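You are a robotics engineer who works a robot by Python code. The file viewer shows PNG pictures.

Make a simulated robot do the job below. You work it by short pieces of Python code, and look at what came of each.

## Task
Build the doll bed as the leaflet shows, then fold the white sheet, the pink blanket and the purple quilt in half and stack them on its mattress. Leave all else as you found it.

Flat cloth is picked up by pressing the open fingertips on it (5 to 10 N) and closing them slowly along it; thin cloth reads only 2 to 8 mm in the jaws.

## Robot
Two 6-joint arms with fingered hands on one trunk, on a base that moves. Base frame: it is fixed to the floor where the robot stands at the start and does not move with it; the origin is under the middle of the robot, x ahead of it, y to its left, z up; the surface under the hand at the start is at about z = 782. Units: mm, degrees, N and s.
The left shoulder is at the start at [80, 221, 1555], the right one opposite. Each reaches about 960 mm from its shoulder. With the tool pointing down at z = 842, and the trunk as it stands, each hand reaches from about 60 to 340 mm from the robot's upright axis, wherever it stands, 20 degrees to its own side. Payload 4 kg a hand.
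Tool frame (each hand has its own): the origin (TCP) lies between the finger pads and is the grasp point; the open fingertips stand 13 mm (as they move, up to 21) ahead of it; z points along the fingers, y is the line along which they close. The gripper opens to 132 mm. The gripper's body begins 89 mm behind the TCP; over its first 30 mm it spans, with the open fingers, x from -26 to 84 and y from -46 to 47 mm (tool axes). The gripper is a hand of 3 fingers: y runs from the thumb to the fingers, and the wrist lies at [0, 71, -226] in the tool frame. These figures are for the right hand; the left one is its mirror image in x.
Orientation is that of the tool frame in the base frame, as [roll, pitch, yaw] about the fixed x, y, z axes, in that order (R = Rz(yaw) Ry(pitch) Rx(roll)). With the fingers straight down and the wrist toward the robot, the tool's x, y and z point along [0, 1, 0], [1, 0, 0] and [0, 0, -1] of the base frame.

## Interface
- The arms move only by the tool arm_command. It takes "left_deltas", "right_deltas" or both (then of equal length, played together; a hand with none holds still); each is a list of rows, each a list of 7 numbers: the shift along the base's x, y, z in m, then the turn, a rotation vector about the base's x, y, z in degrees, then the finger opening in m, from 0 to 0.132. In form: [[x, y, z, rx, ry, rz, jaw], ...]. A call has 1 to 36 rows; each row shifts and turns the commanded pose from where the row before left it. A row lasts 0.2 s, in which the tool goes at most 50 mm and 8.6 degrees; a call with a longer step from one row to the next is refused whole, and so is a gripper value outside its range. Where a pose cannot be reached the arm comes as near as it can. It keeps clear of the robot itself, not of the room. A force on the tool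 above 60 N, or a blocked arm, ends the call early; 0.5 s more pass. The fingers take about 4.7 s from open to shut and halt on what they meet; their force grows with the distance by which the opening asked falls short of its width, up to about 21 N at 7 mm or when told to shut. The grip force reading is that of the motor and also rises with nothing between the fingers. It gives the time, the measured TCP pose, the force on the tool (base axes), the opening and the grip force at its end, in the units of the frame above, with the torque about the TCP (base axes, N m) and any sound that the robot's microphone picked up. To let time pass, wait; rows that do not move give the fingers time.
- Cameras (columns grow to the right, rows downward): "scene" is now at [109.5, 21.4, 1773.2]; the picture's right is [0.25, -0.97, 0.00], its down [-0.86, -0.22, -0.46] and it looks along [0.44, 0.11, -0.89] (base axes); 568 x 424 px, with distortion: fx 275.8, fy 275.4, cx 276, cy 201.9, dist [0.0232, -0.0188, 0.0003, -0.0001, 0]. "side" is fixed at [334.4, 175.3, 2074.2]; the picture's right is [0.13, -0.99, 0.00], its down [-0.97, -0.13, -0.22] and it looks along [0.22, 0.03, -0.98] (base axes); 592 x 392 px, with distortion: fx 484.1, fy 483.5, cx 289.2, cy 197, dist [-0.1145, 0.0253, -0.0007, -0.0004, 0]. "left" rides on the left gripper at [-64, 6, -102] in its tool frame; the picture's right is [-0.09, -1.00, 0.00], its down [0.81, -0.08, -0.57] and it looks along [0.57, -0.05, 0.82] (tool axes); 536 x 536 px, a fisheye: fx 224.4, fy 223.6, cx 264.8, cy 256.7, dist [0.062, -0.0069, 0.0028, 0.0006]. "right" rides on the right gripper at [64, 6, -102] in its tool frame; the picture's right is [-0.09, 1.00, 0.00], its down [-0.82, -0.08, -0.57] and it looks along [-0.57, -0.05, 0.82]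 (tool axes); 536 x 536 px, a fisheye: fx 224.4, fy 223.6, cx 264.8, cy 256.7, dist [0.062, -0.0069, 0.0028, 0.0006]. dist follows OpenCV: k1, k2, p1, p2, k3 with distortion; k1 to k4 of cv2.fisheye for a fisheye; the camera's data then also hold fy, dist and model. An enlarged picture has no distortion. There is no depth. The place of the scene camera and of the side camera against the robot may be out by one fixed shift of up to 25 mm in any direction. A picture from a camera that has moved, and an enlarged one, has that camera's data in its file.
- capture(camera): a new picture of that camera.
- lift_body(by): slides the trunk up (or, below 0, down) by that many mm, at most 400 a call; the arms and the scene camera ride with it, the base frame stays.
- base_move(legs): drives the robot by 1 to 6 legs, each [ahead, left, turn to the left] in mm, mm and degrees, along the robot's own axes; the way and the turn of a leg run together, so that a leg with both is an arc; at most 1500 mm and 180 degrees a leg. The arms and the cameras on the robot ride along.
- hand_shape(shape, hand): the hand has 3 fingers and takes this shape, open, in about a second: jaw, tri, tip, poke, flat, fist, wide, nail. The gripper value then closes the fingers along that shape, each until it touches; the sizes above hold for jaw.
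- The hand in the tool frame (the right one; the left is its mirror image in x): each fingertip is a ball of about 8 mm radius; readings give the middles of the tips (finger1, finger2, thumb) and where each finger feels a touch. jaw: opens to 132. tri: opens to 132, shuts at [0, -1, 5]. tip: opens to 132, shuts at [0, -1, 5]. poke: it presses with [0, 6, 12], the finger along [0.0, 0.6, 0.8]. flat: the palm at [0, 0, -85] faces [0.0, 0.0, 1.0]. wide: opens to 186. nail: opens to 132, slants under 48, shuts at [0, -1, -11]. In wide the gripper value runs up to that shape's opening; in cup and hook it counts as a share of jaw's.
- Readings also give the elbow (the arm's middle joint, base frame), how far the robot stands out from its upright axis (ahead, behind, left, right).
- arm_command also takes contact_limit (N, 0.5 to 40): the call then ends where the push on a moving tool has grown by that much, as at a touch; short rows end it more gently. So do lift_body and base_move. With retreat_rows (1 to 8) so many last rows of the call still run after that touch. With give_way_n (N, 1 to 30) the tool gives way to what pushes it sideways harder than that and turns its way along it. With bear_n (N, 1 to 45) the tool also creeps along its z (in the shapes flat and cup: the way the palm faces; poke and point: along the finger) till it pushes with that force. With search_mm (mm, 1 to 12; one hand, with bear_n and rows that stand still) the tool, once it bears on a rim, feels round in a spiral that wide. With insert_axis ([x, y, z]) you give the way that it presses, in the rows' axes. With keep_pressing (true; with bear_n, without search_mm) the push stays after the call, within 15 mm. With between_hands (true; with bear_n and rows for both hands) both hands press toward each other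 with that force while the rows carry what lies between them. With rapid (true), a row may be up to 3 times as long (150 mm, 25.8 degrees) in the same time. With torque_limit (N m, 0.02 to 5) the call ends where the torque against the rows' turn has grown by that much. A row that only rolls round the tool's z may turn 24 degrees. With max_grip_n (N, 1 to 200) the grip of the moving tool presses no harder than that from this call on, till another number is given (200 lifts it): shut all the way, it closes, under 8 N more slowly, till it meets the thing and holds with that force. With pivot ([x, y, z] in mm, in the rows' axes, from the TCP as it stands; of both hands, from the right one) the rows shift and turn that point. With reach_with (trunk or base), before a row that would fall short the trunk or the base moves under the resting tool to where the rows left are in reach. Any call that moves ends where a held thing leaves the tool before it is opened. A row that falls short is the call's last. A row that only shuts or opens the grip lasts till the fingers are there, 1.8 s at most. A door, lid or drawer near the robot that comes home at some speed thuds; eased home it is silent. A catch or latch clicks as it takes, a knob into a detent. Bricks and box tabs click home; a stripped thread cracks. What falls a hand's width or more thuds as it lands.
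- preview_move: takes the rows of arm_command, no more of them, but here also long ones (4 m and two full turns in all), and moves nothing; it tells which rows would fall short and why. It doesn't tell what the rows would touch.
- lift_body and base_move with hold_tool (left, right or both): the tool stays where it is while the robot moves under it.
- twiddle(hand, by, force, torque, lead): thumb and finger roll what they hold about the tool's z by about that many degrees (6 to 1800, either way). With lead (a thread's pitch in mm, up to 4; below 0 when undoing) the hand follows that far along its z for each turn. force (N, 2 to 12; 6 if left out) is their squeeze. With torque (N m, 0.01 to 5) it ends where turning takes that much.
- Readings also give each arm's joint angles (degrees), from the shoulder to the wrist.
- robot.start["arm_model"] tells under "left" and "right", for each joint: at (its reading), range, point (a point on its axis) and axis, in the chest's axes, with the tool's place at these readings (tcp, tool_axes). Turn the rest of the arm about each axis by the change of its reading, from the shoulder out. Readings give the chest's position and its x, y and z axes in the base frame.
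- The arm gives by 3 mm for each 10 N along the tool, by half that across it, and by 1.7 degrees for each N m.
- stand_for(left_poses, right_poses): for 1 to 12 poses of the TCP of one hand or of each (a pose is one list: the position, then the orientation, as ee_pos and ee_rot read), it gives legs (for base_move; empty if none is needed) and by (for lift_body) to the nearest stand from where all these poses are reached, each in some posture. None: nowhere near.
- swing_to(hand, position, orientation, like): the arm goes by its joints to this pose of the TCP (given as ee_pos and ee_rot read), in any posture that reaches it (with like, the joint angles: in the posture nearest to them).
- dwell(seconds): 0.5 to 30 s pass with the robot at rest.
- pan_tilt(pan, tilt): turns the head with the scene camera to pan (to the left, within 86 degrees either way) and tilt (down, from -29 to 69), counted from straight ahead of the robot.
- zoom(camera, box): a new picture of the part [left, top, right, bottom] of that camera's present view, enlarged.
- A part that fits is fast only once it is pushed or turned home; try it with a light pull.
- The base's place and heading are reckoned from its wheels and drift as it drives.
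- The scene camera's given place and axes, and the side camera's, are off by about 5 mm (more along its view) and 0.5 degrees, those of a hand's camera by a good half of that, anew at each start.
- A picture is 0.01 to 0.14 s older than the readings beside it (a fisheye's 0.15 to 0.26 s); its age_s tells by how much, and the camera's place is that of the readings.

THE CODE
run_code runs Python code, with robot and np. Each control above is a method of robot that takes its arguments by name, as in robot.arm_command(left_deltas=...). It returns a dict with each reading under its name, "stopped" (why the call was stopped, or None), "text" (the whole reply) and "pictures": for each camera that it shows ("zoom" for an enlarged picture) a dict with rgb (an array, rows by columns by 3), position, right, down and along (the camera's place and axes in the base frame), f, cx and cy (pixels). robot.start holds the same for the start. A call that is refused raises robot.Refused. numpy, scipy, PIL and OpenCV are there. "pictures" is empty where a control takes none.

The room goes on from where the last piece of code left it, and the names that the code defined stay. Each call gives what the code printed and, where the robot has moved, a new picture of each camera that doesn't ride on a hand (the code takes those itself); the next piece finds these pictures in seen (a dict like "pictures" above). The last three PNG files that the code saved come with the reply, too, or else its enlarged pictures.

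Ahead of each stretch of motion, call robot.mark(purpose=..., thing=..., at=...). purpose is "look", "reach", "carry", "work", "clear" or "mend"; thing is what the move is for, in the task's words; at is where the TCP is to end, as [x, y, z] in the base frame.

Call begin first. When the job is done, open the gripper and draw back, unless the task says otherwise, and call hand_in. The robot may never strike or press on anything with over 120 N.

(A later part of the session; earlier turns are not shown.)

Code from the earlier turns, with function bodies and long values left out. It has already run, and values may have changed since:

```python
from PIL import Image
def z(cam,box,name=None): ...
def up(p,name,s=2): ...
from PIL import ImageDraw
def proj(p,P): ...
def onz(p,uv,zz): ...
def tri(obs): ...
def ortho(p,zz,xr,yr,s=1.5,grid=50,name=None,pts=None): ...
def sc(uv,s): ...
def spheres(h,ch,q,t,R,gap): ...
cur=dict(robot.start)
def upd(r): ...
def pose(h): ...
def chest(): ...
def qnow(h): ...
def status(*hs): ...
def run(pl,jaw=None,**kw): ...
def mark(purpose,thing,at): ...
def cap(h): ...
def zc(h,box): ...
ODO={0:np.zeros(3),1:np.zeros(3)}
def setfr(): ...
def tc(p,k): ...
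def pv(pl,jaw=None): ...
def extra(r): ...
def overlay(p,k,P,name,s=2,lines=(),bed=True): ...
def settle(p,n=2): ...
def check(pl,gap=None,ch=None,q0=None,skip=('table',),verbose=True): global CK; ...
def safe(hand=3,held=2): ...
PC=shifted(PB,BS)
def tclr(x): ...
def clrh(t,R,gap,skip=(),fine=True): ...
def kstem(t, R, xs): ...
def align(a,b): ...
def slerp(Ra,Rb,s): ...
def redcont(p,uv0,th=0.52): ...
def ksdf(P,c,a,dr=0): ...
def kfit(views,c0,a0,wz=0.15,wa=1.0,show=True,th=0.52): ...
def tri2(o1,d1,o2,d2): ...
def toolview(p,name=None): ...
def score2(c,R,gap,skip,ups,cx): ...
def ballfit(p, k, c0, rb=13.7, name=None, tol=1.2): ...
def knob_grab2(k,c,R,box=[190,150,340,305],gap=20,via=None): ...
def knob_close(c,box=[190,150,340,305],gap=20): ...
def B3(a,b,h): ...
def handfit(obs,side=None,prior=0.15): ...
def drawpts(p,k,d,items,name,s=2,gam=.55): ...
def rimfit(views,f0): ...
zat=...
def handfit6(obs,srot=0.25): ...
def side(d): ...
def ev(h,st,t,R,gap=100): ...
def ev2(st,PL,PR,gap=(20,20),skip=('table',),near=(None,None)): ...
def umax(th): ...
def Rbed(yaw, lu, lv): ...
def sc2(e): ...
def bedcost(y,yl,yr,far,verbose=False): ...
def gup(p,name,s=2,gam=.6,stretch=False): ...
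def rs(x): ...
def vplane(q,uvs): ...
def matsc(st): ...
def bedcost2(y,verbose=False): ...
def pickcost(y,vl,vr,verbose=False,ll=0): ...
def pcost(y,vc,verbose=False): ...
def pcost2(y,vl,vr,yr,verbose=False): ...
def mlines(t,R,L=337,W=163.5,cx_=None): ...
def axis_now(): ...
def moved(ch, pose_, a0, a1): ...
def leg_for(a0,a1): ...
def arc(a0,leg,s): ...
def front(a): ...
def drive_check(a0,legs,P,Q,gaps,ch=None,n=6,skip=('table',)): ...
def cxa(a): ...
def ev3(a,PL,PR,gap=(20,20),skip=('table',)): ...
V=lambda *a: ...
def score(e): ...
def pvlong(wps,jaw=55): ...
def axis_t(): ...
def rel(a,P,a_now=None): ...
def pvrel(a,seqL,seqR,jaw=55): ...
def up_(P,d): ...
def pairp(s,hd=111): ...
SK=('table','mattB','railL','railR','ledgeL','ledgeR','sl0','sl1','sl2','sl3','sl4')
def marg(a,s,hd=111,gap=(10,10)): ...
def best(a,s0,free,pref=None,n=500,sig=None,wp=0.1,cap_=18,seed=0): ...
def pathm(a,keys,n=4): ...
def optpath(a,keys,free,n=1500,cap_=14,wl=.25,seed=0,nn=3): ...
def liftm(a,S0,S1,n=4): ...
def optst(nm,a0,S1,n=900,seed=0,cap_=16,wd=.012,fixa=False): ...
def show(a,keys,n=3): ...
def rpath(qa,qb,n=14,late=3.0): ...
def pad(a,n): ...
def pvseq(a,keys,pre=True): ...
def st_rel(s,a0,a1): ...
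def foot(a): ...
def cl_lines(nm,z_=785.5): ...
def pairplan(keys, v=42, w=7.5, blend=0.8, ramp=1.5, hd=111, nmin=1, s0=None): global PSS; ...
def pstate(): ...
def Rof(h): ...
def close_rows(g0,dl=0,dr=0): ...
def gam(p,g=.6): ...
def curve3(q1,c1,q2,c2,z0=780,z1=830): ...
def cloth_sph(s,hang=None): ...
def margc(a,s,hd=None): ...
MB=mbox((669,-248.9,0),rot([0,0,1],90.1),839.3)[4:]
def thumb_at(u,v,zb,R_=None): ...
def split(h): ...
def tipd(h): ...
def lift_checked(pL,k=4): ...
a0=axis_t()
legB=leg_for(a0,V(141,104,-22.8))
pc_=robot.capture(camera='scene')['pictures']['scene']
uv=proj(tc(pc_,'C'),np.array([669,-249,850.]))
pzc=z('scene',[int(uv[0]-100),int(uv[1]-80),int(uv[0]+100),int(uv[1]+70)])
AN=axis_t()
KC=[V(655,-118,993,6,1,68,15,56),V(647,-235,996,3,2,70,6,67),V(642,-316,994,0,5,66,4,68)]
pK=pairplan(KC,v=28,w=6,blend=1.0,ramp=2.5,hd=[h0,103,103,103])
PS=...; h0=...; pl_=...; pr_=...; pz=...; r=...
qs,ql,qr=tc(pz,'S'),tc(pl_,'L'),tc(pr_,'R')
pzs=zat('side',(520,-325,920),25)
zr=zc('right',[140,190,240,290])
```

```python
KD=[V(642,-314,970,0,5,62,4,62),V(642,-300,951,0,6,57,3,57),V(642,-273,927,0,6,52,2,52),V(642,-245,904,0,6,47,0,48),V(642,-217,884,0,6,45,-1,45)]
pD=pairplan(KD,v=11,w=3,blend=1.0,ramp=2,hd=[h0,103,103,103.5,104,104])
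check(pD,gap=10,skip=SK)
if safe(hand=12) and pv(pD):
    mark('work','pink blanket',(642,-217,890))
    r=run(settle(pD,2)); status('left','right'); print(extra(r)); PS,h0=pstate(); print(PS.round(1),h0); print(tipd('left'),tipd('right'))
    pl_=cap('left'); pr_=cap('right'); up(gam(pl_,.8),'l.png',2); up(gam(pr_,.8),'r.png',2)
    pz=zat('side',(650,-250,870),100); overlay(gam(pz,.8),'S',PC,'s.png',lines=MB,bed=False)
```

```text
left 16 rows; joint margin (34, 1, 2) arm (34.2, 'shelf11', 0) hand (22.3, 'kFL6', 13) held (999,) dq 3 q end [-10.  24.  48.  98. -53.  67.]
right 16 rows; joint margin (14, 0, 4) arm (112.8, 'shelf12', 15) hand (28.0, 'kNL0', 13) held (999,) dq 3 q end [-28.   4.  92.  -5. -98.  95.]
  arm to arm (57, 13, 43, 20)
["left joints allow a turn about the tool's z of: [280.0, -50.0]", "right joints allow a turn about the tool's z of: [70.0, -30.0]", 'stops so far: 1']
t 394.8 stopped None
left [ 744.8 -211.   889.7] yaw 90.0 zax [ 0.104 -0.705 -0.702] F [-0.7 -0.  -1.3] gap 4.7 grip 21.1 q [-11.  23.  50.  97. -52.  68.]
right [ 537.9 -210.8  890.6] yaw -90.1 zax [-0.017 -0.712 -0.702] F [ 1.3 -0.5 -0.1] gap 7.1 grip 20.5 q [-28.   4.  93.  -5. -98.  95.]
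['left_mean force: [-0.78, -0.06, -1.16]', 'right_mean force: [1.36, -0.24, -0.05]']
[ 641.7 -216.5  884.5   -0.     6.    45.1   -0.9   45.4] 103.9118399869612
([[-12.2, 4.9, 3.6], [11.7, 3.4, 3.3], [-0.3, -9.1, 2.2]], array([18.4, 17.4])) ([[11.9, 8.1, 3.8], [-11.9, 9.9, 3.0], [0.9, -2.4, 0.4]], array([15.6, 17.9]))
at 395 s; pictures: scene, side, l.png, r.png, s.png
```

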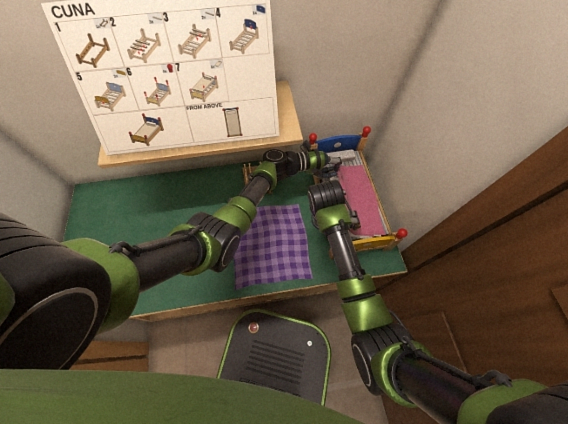

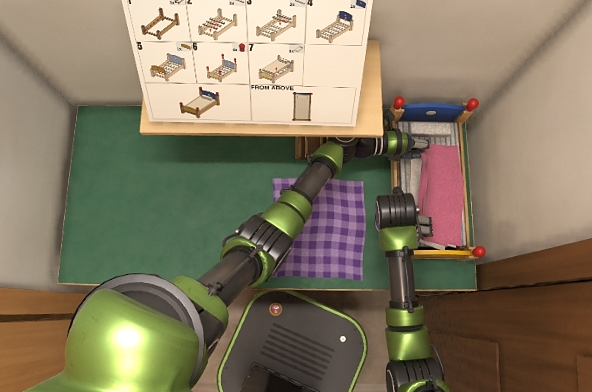

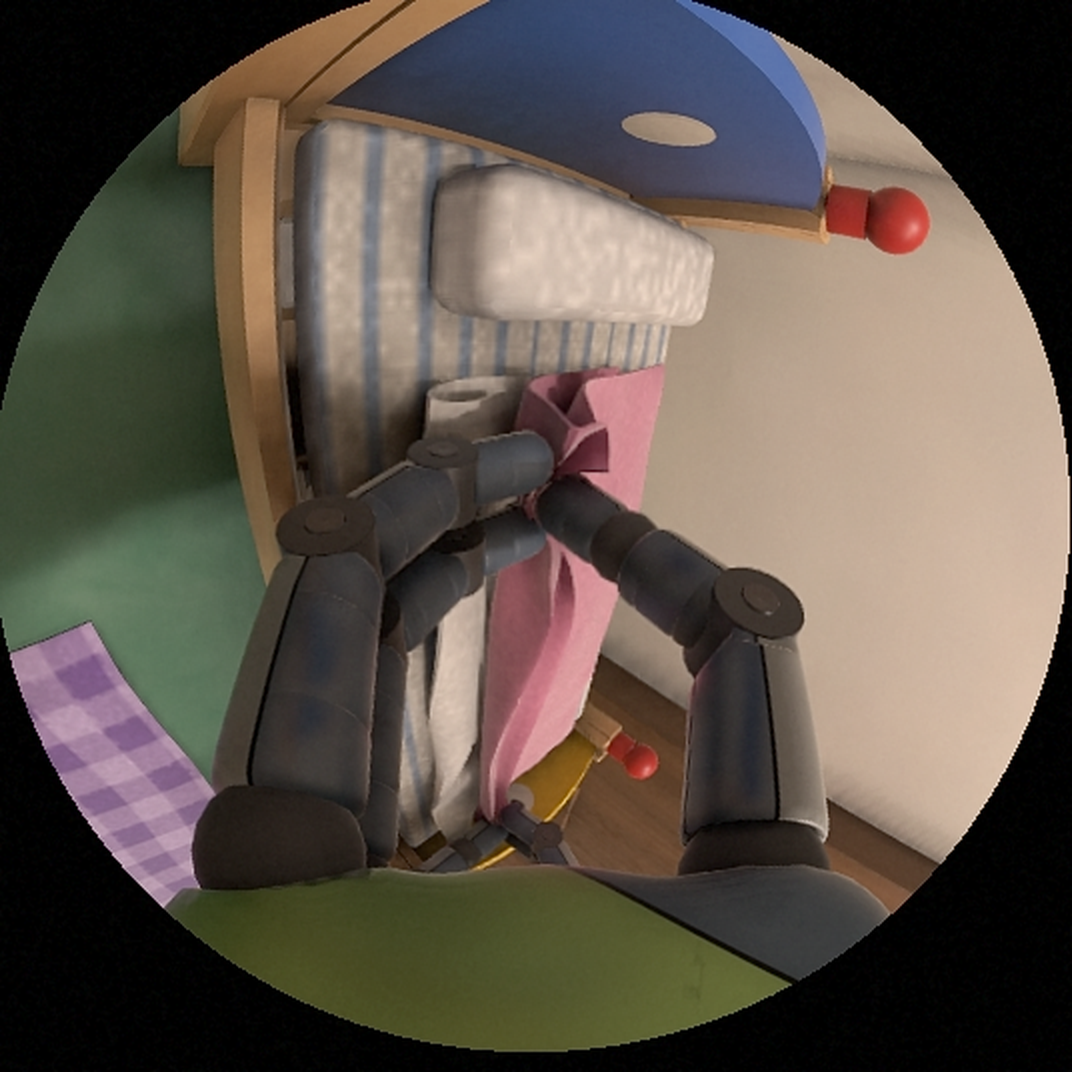

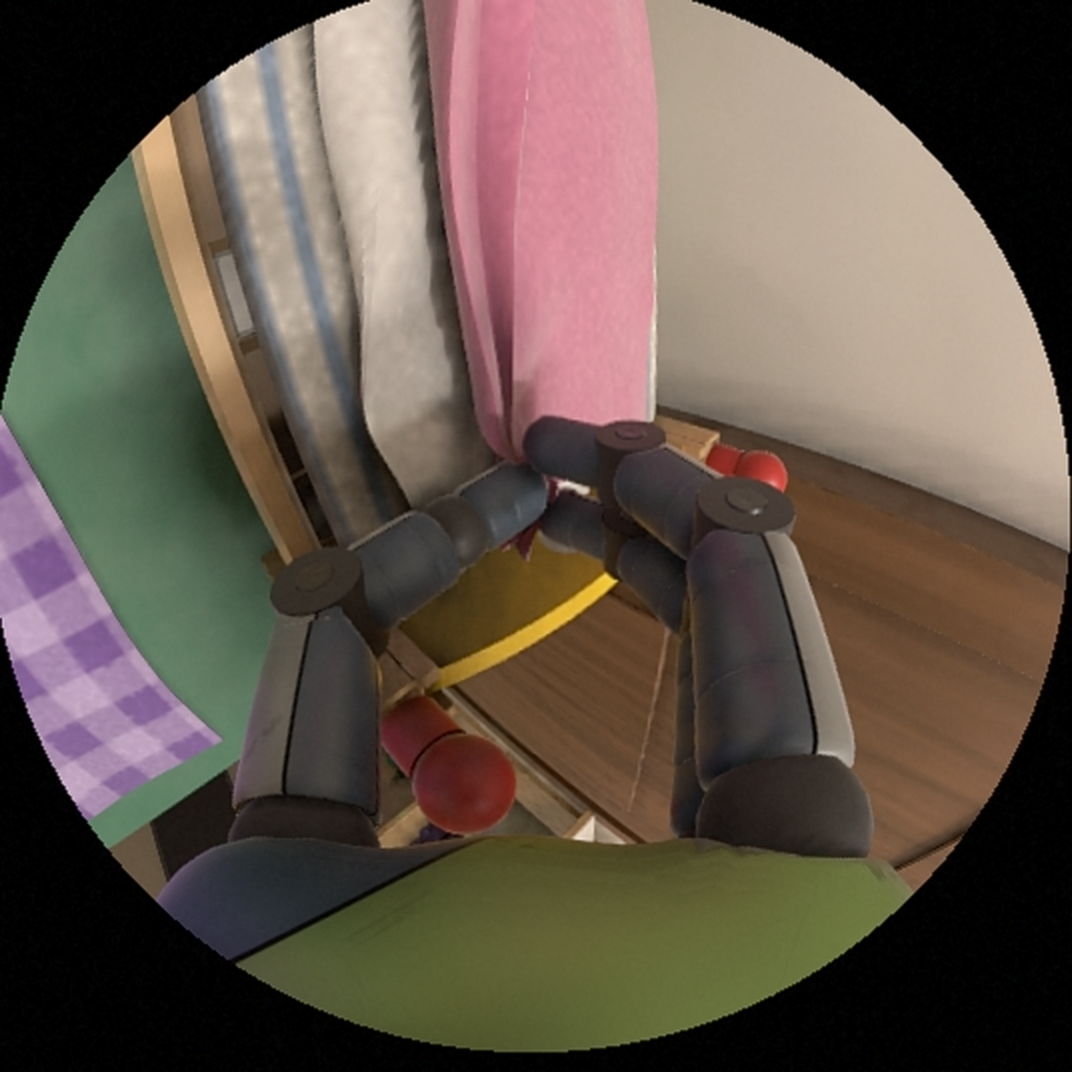

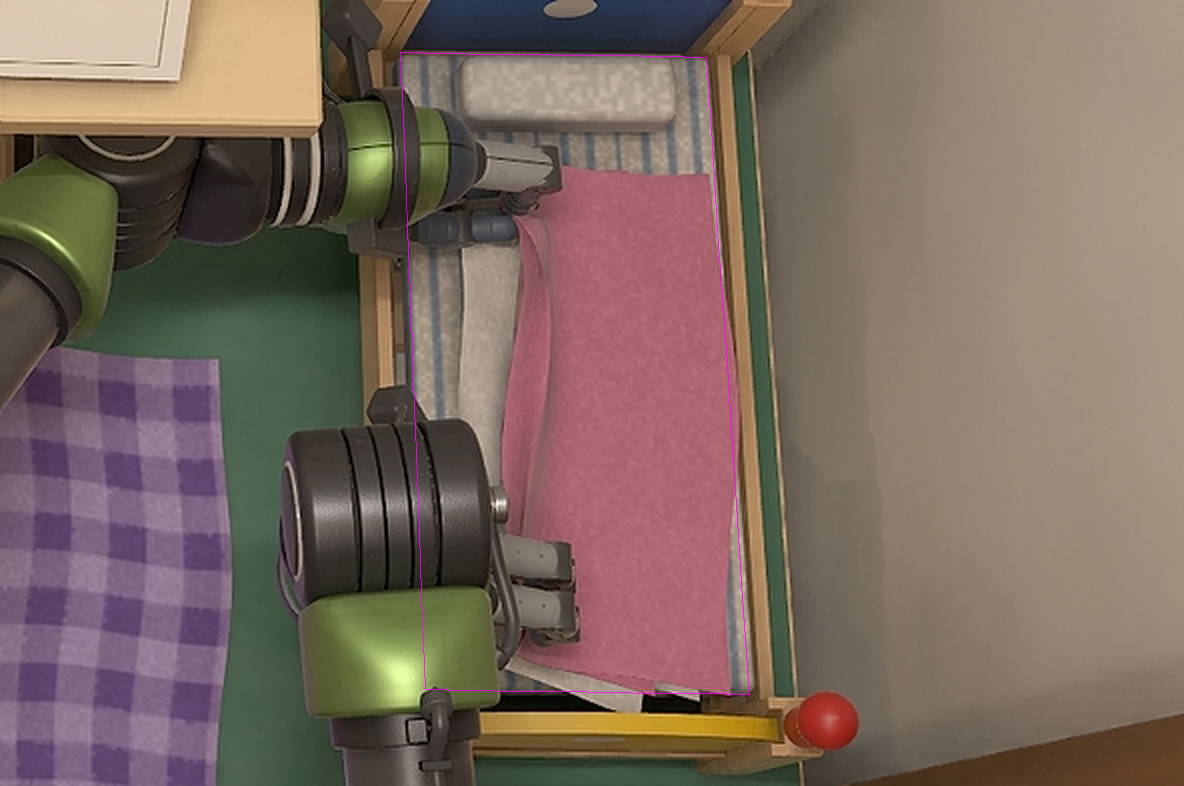

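```python
import inspect
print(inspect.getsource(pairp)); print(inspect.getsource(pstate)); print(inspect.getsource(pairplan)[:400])
pS=robot.capture(camera='side')['pictures']['side']
pz=zat('side',V(660,-250,865),110)
Image.fromarray(pz['rgb']).save('a.png')
pl=cap('left'); pr=cap('right')
Image.fromarray(gam(pl,0.7) if isinstance(gam(pl,0.7),np.ndarray) else gam(pl,0.7)['rgb']).resize((1072,1072),Image.LANCZOS).save('b.png')
Image.fromarray(gam(pr,0.7) if isinstance(gam(pr,0.7),np.ndarray) else gam(pr,0.7)['rgb']).resize((1072,1072),Image.LANCZOS).save('c.png')
```

```text
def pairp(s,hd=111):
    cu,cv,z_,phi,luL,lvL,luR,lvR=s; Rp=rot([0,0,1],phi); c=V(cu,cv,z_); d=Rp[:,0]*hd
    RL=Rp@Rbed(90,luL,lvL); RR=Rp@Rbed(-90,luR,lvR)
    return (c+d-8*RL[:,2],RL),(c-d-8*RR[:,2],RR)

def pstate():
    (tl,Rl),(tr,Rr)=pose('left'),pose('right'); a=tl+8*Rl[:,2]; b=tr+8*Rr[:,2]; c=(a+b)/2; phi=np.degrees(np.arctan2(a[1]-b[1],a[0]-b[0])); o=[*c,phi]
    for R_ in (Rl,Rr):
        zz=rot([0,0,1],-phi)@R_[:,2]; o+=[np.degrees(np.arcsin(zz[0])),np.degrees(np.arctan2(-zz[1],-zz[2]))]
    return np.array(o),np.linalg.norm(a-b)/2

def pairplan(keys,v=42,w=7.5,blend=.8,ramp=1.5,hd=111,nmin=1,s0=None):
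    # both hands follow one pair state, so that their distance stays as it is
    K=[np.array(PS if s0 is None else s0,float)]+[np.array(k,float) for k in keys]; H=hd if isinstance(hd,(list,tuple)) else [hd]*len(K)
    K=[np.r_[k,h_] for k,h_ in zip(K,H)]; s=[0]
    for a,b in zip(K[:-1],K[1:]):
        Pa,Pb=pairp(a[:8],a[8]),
at 395 s; pictures: a.png, b.png, c.png
```

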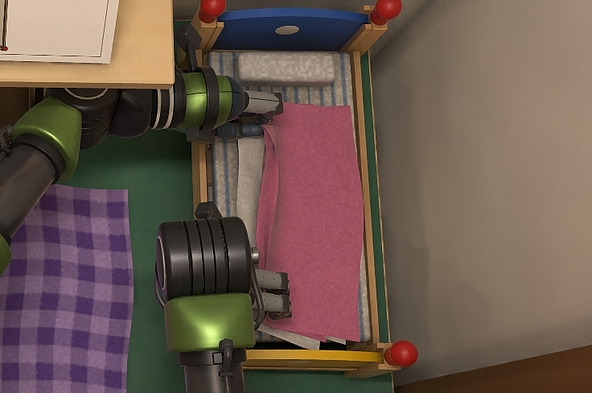

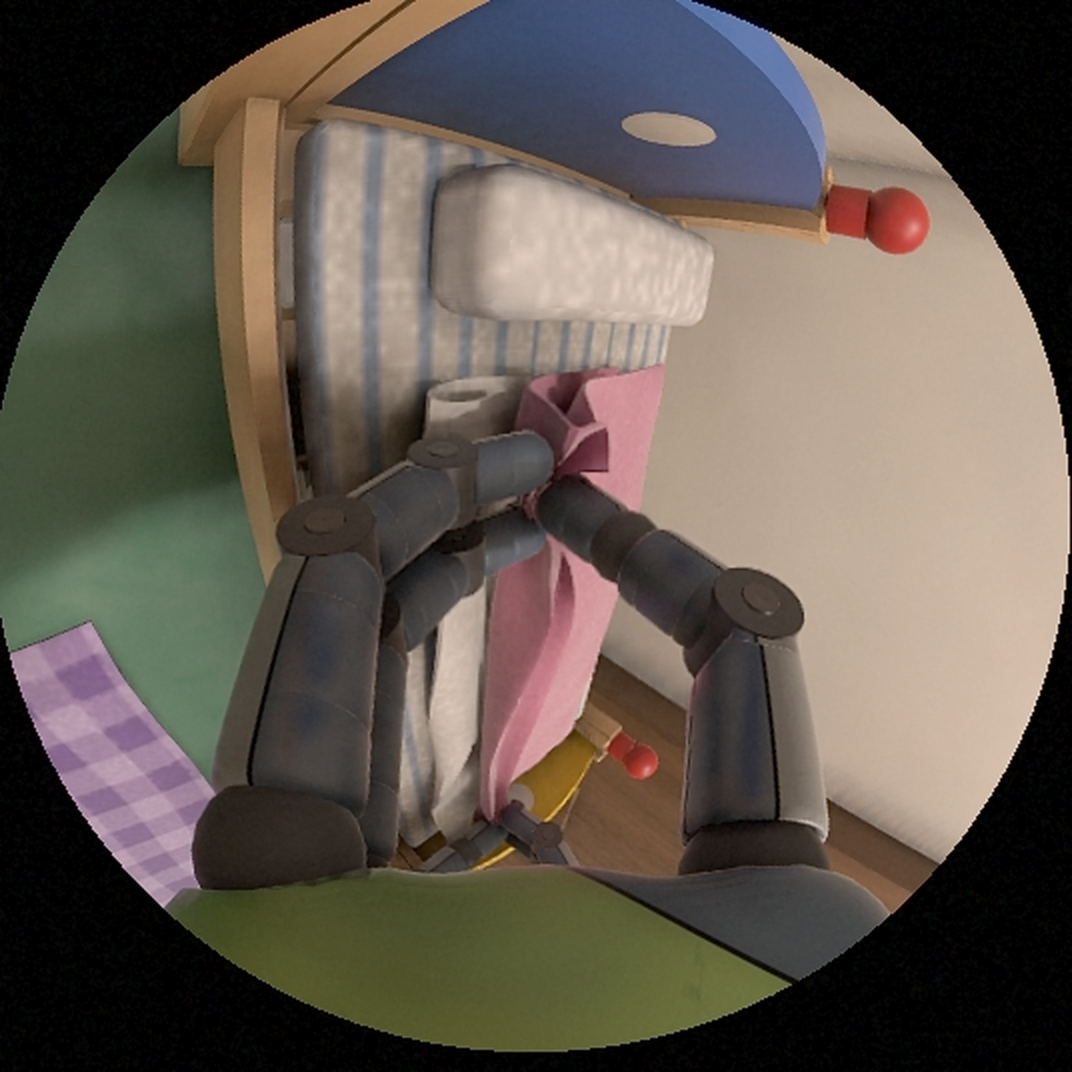

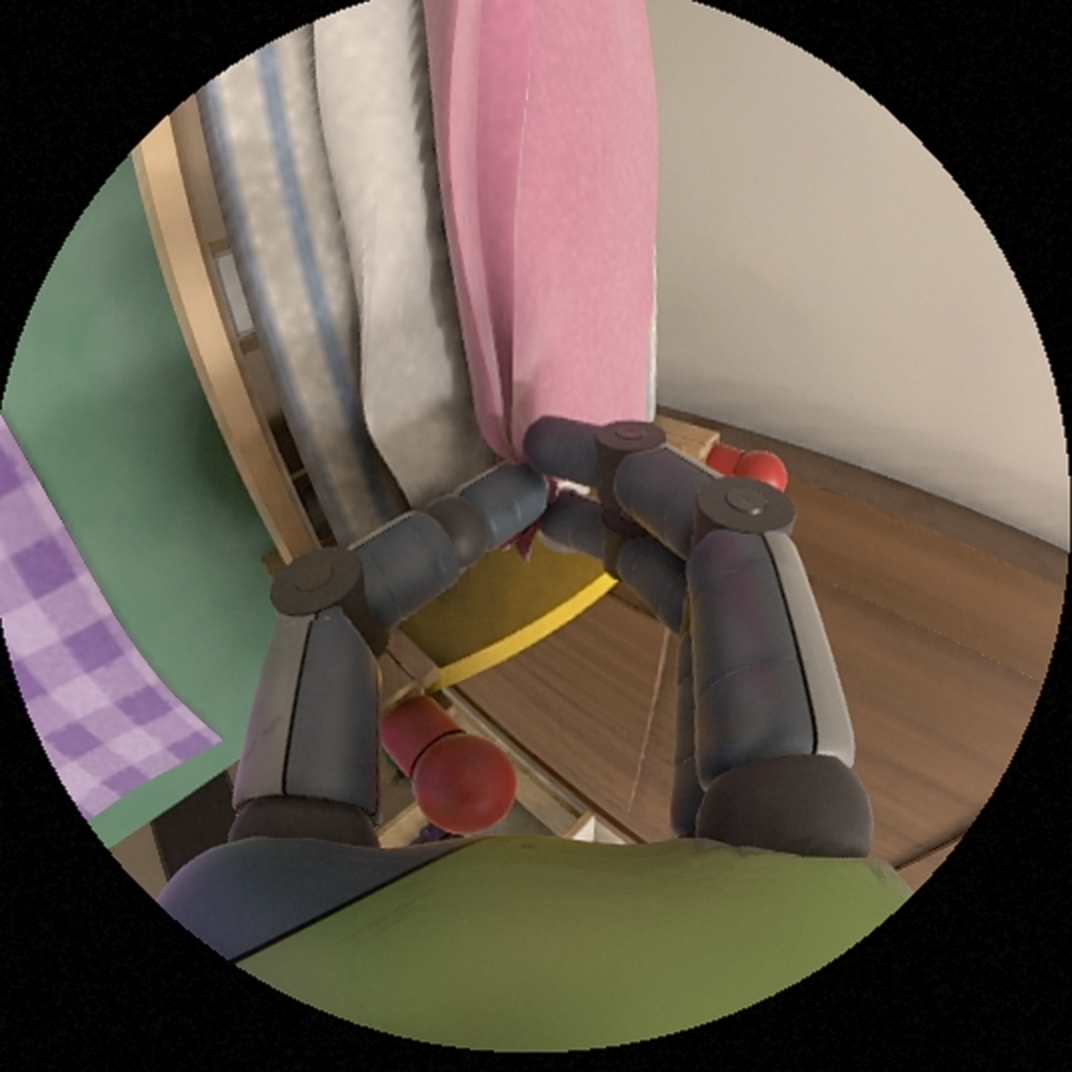

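```python
pz1=zat('side',V(530,-260,865),45); Image.fromarray(pz1['rgb']).resize((1184,784),Image.LANCZOS).save('a.png')
pz2=zat('side',V(750,-260,865),45); Image.fromarray(pz2['rgb']).resize((1184,784),Image.LANCZOS).save('b.png')
pz=zat('side',V(650,-250,865),100)
ortho(tc(pz,'S'),866,(460,860),(-380,-130),s=2.6,grid=25,name='c.png')
```

```text
at 395 s; pictures: a.png, b.png, c.png
```

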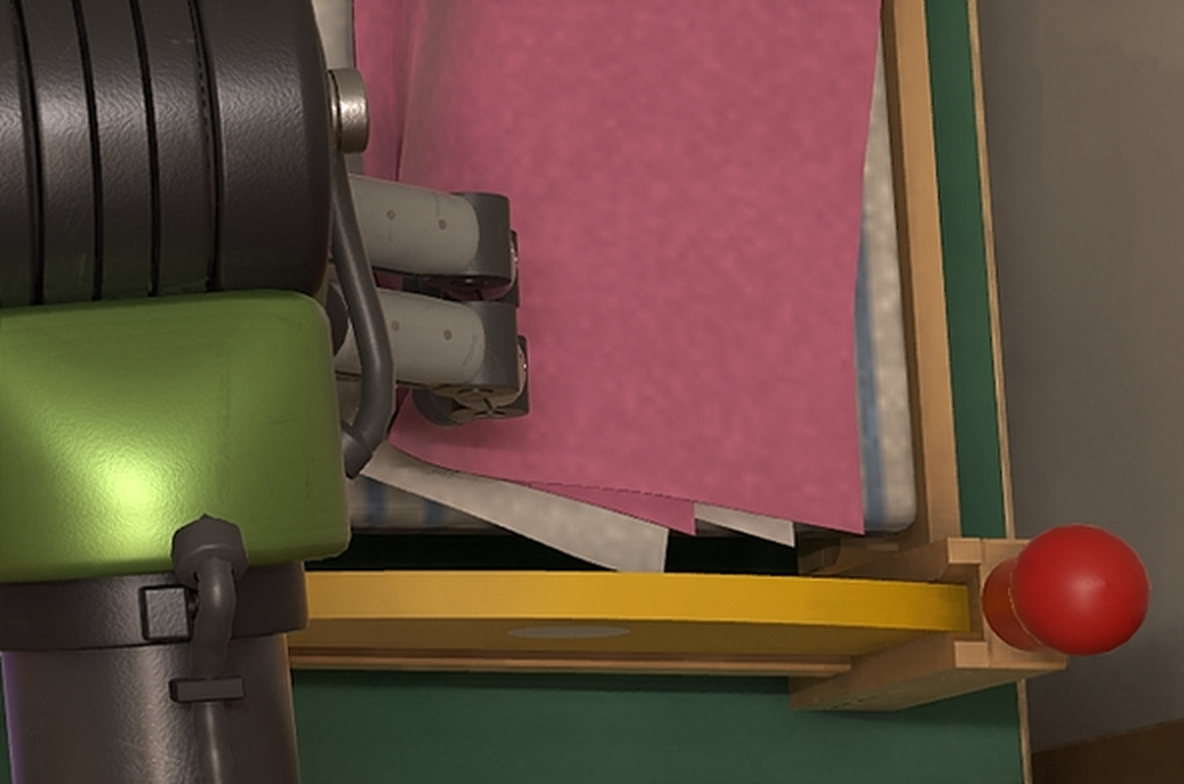

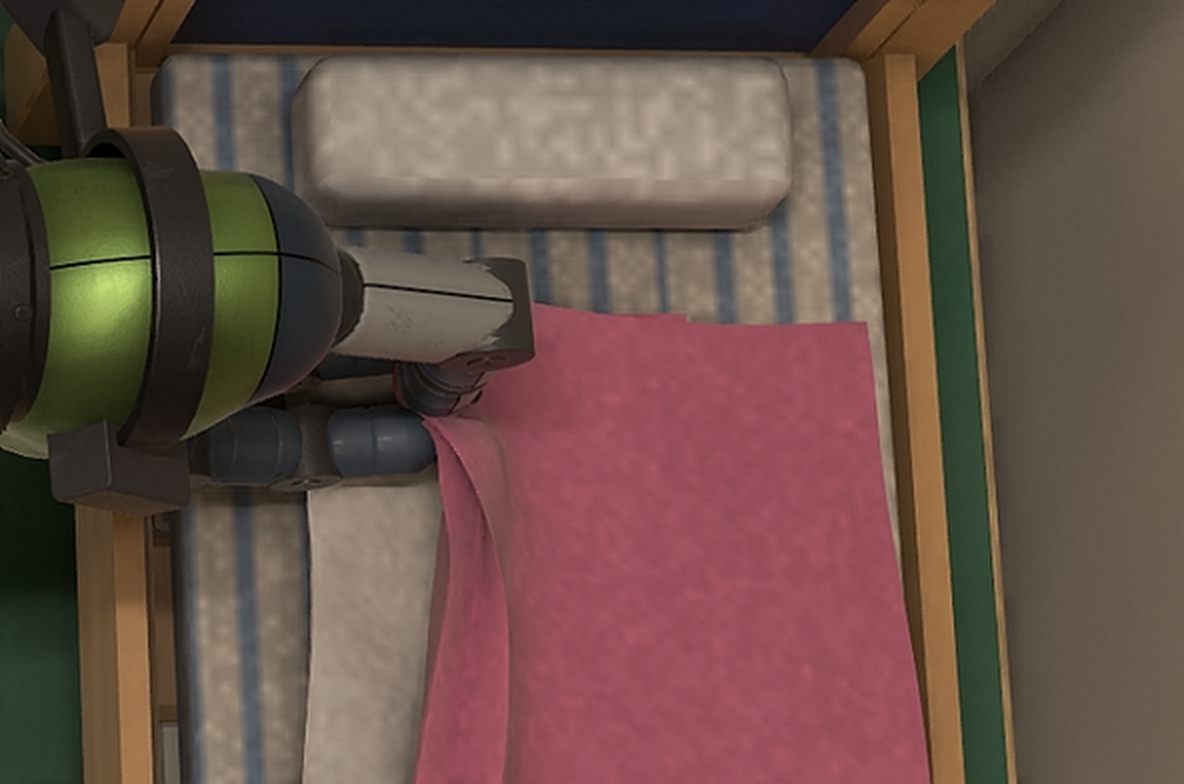

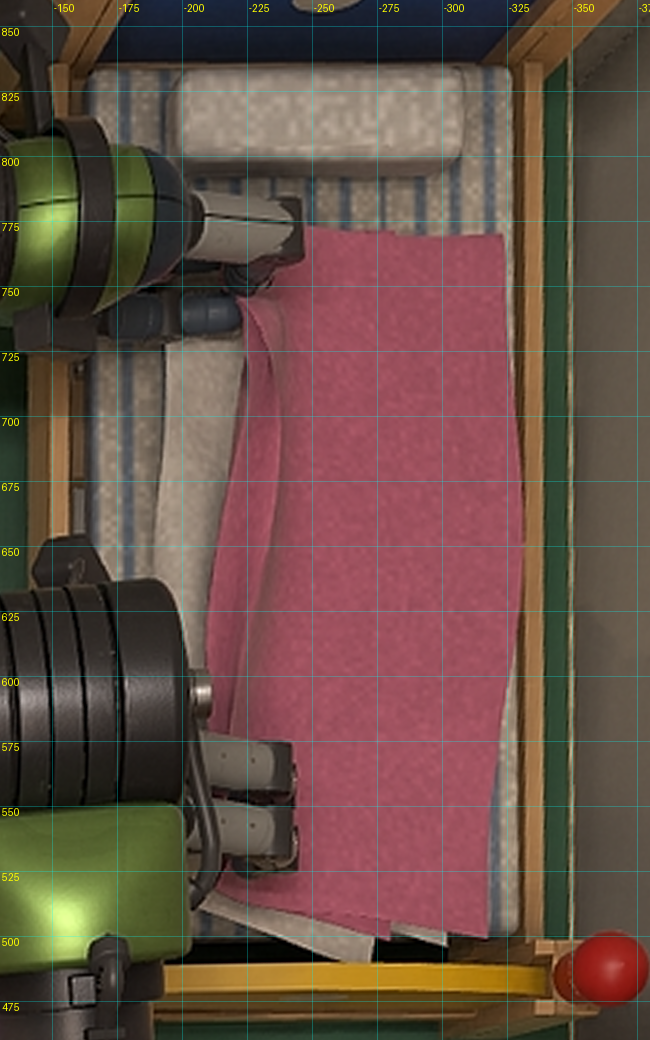

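```python
G=[(k,v) for k,v in globals().items() if isinstance(v,dict) and 'rgb' in v]
print(len(G))
for k,v in G[-45:]:
    print(k, v['rgb'].shape, np.round(v['position']), round(v['f']))
import os,glob,time
print(sorted([(round(time.time()-os.path.getmtime(f)),f) for f in glob.glob('*.png')])[:30])
```

```text
140
qq (536, 536, 3) [ 787. -233. 1028.] 1076
K3 (536, 536, 3) [ 764. -119.  973.] 531
K4 (536, 536, 3) [ 764. -119.  973.] 531
Hk (536, 536, 3) [ 764. -119.  973.] 276
qc (421, 568, 3) [ 242.   57. 1689.] 1290
p_ (536, 536, 3) [ 652.  124. 1046.] 224
K2z (536, 536, 3) [ 809. -141. 1013.] 1076
K2b (536, 536, 3) [ 425.  -60. 1028.] 712
Kr (536, 536, 3) [ 804. -291. 1025.] 1220
qh_ (536, 536, 3) [807. -78. 953.] 627
W1 (536, 536, 3) [ 425.  -60. 1028.] 470
W2 (536, 536, 3) [ 425.  -60. 1028.] 728
Ml (421, 568, 3) [ 264.  209. 1685.] 1312
Sb_ (393, 592, 3) [ 334.  175. 2074.] 1398
Cb_ (421, 568, 3) [ 264.  209. 1685.] 656
Wl (536, 536, 3) [ 492.  693. 1170.] 340
Ws (393, 592, 3) [ 334.  175. 2074.] 1845
Sa_ (393, 592, 3) [ 334.  175. 2074.] 1291
Sb2 (393, 592, 3) [ 334.  175. 2074.] 1503
Lz2 (536, 536, 3) [ 492.  693. 1170.] 501
La (536, 536, 3) [711. 717. 894.] 609
Lb (536, 536, 3) [711. 717. 894.] 727
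pc_ (424, 568, 3) [ 245.  104. 1685.] 276
pl_ (536, 536, 3) [813. -32. 960.] 224
pz (393, 592, 3) [ 334.  175. 2074.] 1225
pz2 (393, 592, 3) [ 334.  175. 2074.] 2769
pz3 (393, 592, 3) [ 334.  175. 2074.] 1251
pa (393, 592, 3) [ 334.  175. 2074.] 2448
pb (393, 592, 3) [ 334.  175. 2074.] 2462
pw (393, 592, 3) [ 334.  175. 2074.] 1284
pr_ (536, 536, 3) [622. -68. 967.] 224
q_ (536, 536, 3) [ 652.  124. 1046.] 224
zr (536, 536, 3) [ 621. -137. 1043.] 1042
zl (536, 536, 3) [801.  34. 991.] 880
qr (536, 536, 3) [ 595. -212. 1044.] 224
ql (536, 536, 3) [ 803. -205. 1032.] 224
zr2 (536, 536, 3) [425. 643. 926.] 545
pr2 (536, 536, 3) [425. 643. 926.] 224
zl2 (536, 536, 3) [ 544.  708. 1026.] 877
qr2 (536, 536, 3) [496. 587. 926.] 545
pzc (421, 568, 3) [ 245.  104. 1685.] 775
pzs (393, 592, 3) [ 334.  175. 2074.] 4847
qs2 (393, 592, 3) [ 347.  119. 2073.] 3099
pS (392, 592, 3) [ 334.  175. 2074.] 484
pz1 (393, 592, 3) [ 334.  175. 2074.] 2727
[(34, 'c.png'), (35, 'b.png'), (36, 'a.png'), (135, 's.png'), (136, 'l.png'), (136, 'r.png'), (674, 'o.png'), (1191, 'r0.png'), (1230, 'r2.png'), (2157, 'p.png'), (2157, 'q.png'), (2158, 'w.png'), (2573, 's2.png'), (2693, 'z2.png'), (2696, 'z1.png'), (2879, 'z3.png')]
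at 395 s; pictures: none, as the robot has not moved
```

```python
ims=[]
for k in ['pz3','pa','pb','pw','pzs','qs2']:
    v=globals()[k]; im=Image.fromarray(v['rgb']).resize((592,392)); ImageDraw.Draw(im).text((5,5),k,fill=(255,255,0)); ims.append(im)
W=Image.new('RGB',(592*3,392*2))
for i,im in enumerate(ims): W.paste(im,((i%3)*592,(i//3)*392))
W.save('a.png')
ims=[]
for f in ['o.png','r0.png','r2.png','p.png','q.png','w.png']:
    im=Image.open(f).convert('RGB'); im.thumbnail((592,592)); ImageDraw.Draw(im).text((5,5),f,fill=(255,255,0)); ims.append(im)
W=Image.new('RGB',(592*3,592*2))
for i,im in enumerate(ims): W.paste(im,((i%3)*592,(i//3)*592))
W.save('b.png')
```

```text
at 395 s; pictures: a.png, b.png
```

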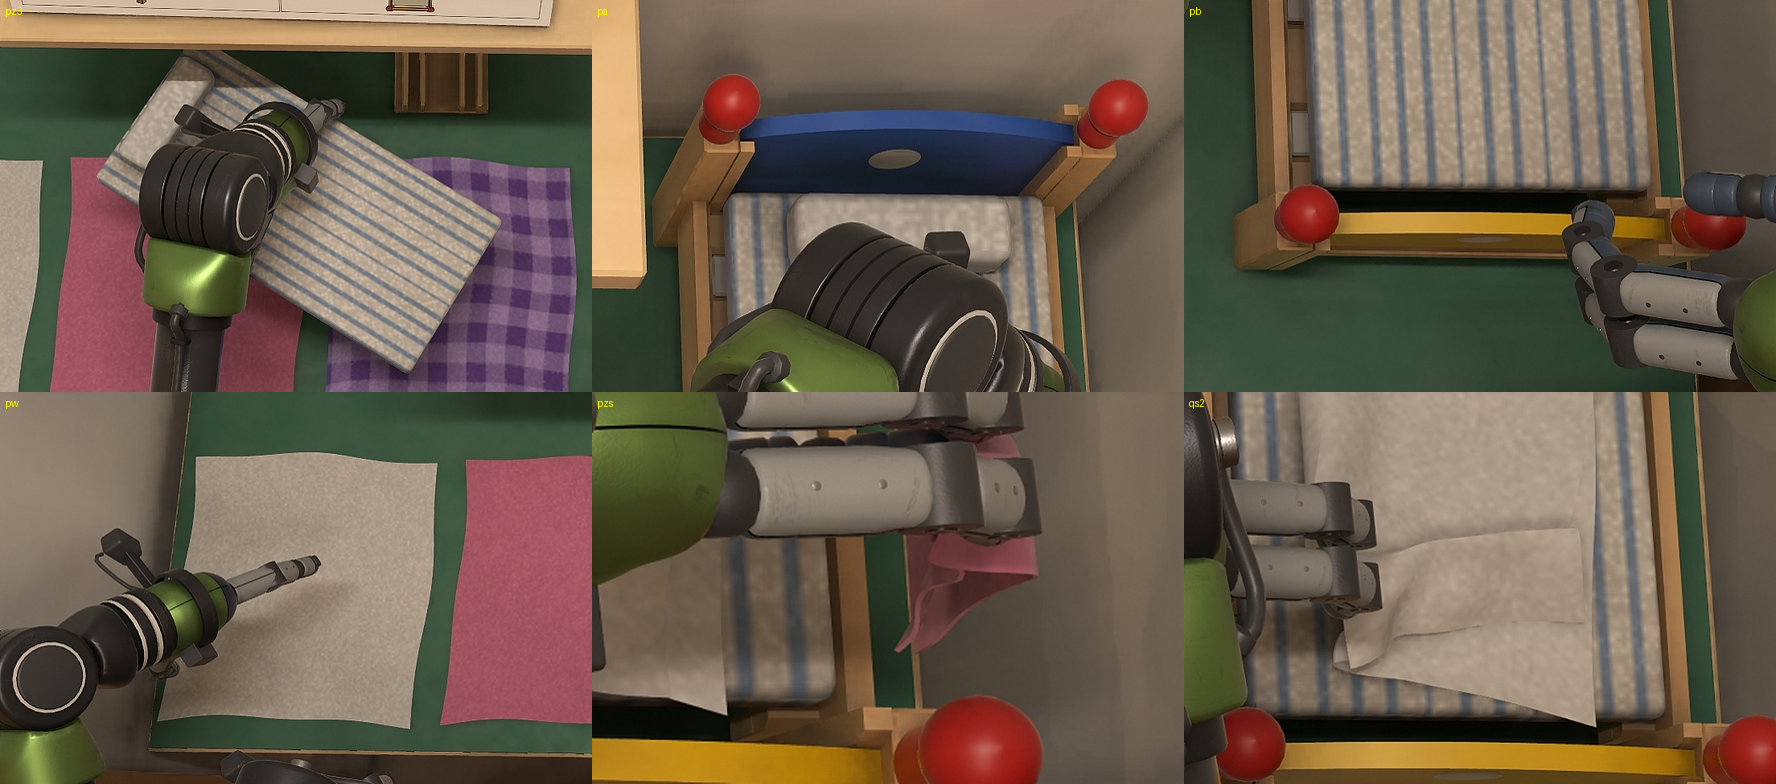

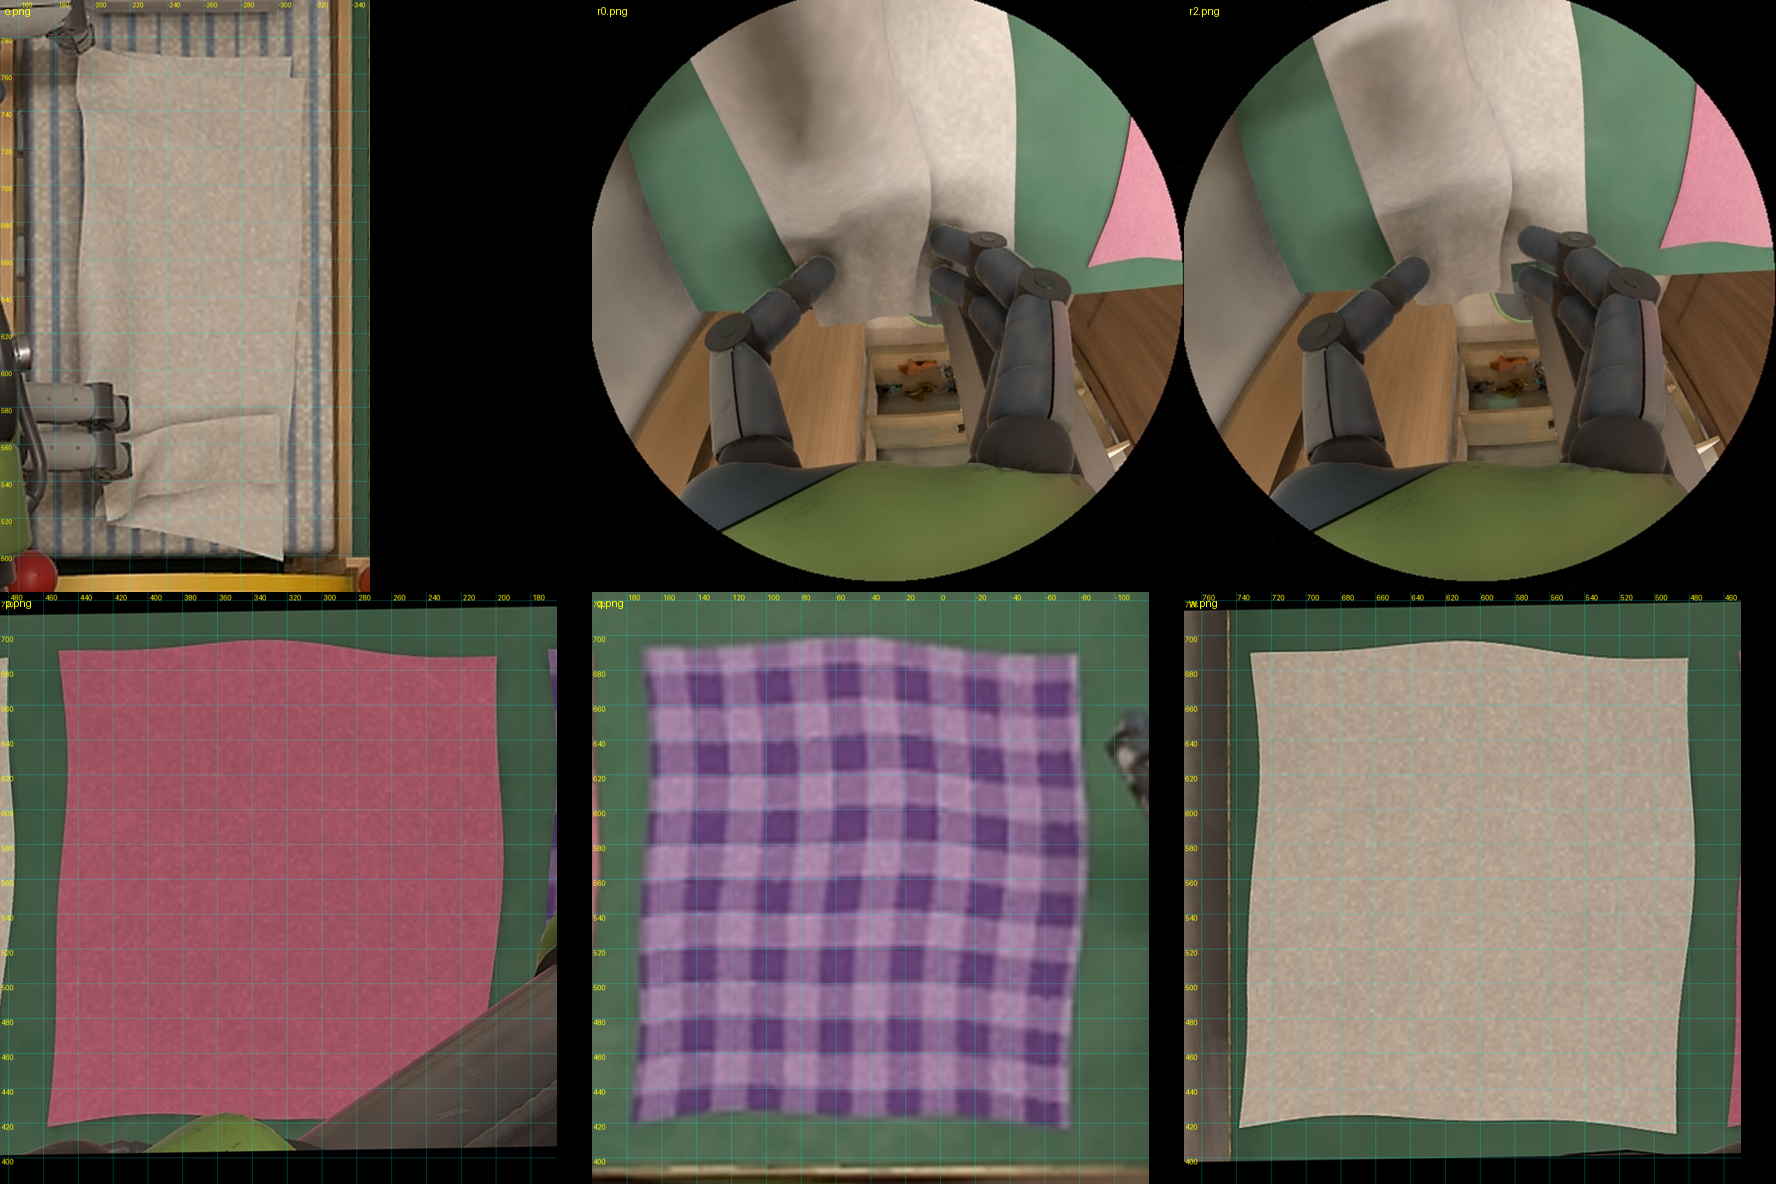

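```python
ch=chest()
for h in ('left','right'):
    t,R=pose(h); a,H=spheres(h,ch,qnow(h),t,R,cur[h+'_finger_gap'])
    Hs=H[np.argsort(H[:,2]-H[:,3])][:8]
    print(h,t.round(1)); print(np.c_[Hs.round(1),(Hs[:,2]-Hs[:,3]).round(1)])
    T=np.array(cur[h+'_fingertips']); print(T, (T@R.T+t).round(1))
status('left','right')
pP=pairplan([PS+V(1,-3,-5,0,0,0,0,0),PS+V(3,-13,-6,0,0,0,0,0)],v=4,hd=h0,blend=.5,ramp=1)
check(pP,skip=SK); print(safe())
pP2=pairplan([PS+V(1,-3,-5,0,0,0,0,0),PS+V(5,-25,-6,0,0,0,0,0)],v=4,hd=h0,blend=.5,ramp=1)
check(pP2,skip=SK); print(safe())
```

```text
left [ 744.8 -211.   889.7]
[[ 733.3 -207.7  878.3    8.   870.3]
 [ 732.3 -196.3  880.1    8.5  871.6]
 [ 731.4 -185.   881.9   10.   871.9]
 [ 757.2 -205.9  880.1    8.   872.1]
 [ 756.2 -194.6  881.9    8.5  873.4]
 [ 755.2 -183.2  883.6   10.   873.6]
 [ 729.6 -166.3  887.1   13.   874.1]
 [ 753.5 -164.5  888.8   13.   875.8]]
[[-12.2   4.9   3.6]
 [ 11.7   3.4   3.3]
 [ -0.3  -9.1   2.2]] [[ 757.3 -209.1  884.6]
 [ 733.5 -211.8  884.1]
 [ 745.3 -218.9  894.6]]
right [ 537.9 -210.8  890.6]
[[ 537.9 -205.9  879.2    8.   871.2]
 [ 538.1 -194.5  881.1    8.5  872.6]
 [ 538.2 -183.1  883.    10.   873. ]
 [ 538.5 -164.6  888.4   13.   875.4]
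 [ 538.8 -146.   893.8   12.5  881.3]
 [ 549.8 -222.3  895.5    8.   887.5]
 [ 525.8 -222.   895.8    8.   887.8]
 [ 550.  -220.2  906.9    8.5  898.4]]
[[ 11.9   8.1   3.8]
 [-11.9   9.9   3. ]
 [  0.9  -2.4   0.4]] [[ 549.8 -219.3  893.6]
 [ 526.  -219.7  895.7]
 [ 538.8 -209.4  888.6]]
t 394.8 stopped None
left [ 744.8 -211.   889.7] yaw 90.0 zax [ 0.104 -0.705 -0.702] F [-0.7 -0.  -1.3] gap 4.7 grip 21.1 q [-11.  23.  50.  97. -52.  68.]
right [ 537.9 -210.8  890.6] yaw -90.1 zax [-0.017 -0.712 -0.702] F [ 1.3 -0.5 -0.1] gap 7.1 grip 20.5 q [-28.   4.  93.  -5. -98.  95.]
left 6 rows; joint margin (40, 5, 2) arm (61.6, 'shelf11', 0) hand (18.9, 'kFL6', 5) held (999,) dq 2 q end [-11.  27.  42. 101. -52.  63.]
right 6 rows; joint margin (17, 0, 4) arm (110.6, 'kNL11', 5) hand (26.3, 'kNL0', 4) held (999,) dq 1 q end [-26.   5.  91.  -5. -97.  94.]
  arm to arm (57, 0, 43, 20)
True
left 9 rows; joint margin (36, 8, 2) arm (58.9, 'shelf10', 8) hand (16.9, 'kFL6', 8) held (999,) dq 3 q end [-12.  29.  38. 102. -52.  60.]
right 9 rows; joint margin (17, 0, 4) arm (109.4, 'kNL11', 8) hand (26.2, 'kNL0', 4) held (999,) dq 1 q end [-24.   5.  91.  -5. -97.  92.]
  arm to arm (57, 0, 43, 20)
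True
at 395 s; pictures: none, as the robot has not moved
```

```python
mark('work','pink blanket: square it up on the white sheet',V(541,-224,885))
r=run(settle(pP,2),contact_limit=5); status('left','right'); print(tipd('left')[1],tipd('right')[1])
PS,h0=pstate(); print(PS.round(1),h0)
def look3(zz=866):
    a=zat('side',V(530,-260,865),45); b=zat('side',V(750,-260,865),45); c=zat('side',V(650,-250,865),100)
    W=Image.new('RGB',(1184,1568)); W.paste(Image.fromarray(b['rgb']).resize((1184,784),Image.LANCZOS),(0,0)); W.paste(Image.fromarray(a['rgb']).resize((1184,784),Image.LANCZOS),(0,784)); W.resize((888,1176),Image.LANCZOS).save('a.png')
    ortho(tc(c,'S'),zz,(460,860),(-380,-130),s=2.6,grid=25,name='b.png')
    return a,b,c
def hands2(name='c.png',g=.7):
    pl=cap('left'); pr=cap('right'); W=Image.new('RGB',(1600,800))
    for i,p in enumerate((pl,pr)):
        x=gam(p,g); x=x if isinstance(x,np.ndarray) else x['rgb']; W.paste(Image.fromarray(x).resize((800,800),Image.LANCZOS),(800*i,0))
    W.save(name); return pl,pr
LK1=look3(); HK1=hands2()
```

```text
["left joints allow a turn about the tool's z of: [50.0, -50.0]", "right joints allow a turn about the tool's z of: [70.0, -30.0]", 'stops so far: 1']
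t 396.6 stopped None
left [ 748.  -223.4  883.9] yaw 90.0 zax [ 0.104 -0.705 -0.702] F [-0.4  0.6 -1.4] gap 4.7 grip 21.3 q [-12.  26.  44. 100. -52.  64.]
right [ 540.9 -223.2  884.3] yaw -90.1 zax [-0.017 -0.711 -0.703] F [1.4 0.5 1.2] gap 7.1 grip 20.8 q [-26.   4.  92.  -5. -97.  94.]
[18.4 17.4] [15.6 17.9]
[ 644.8 -229.   878.5   -0.     6.    45.1   -0.9   45.3] 104.05998683683241
at 397 s; pictures: scene, side, a.png, b.png, c.png
```

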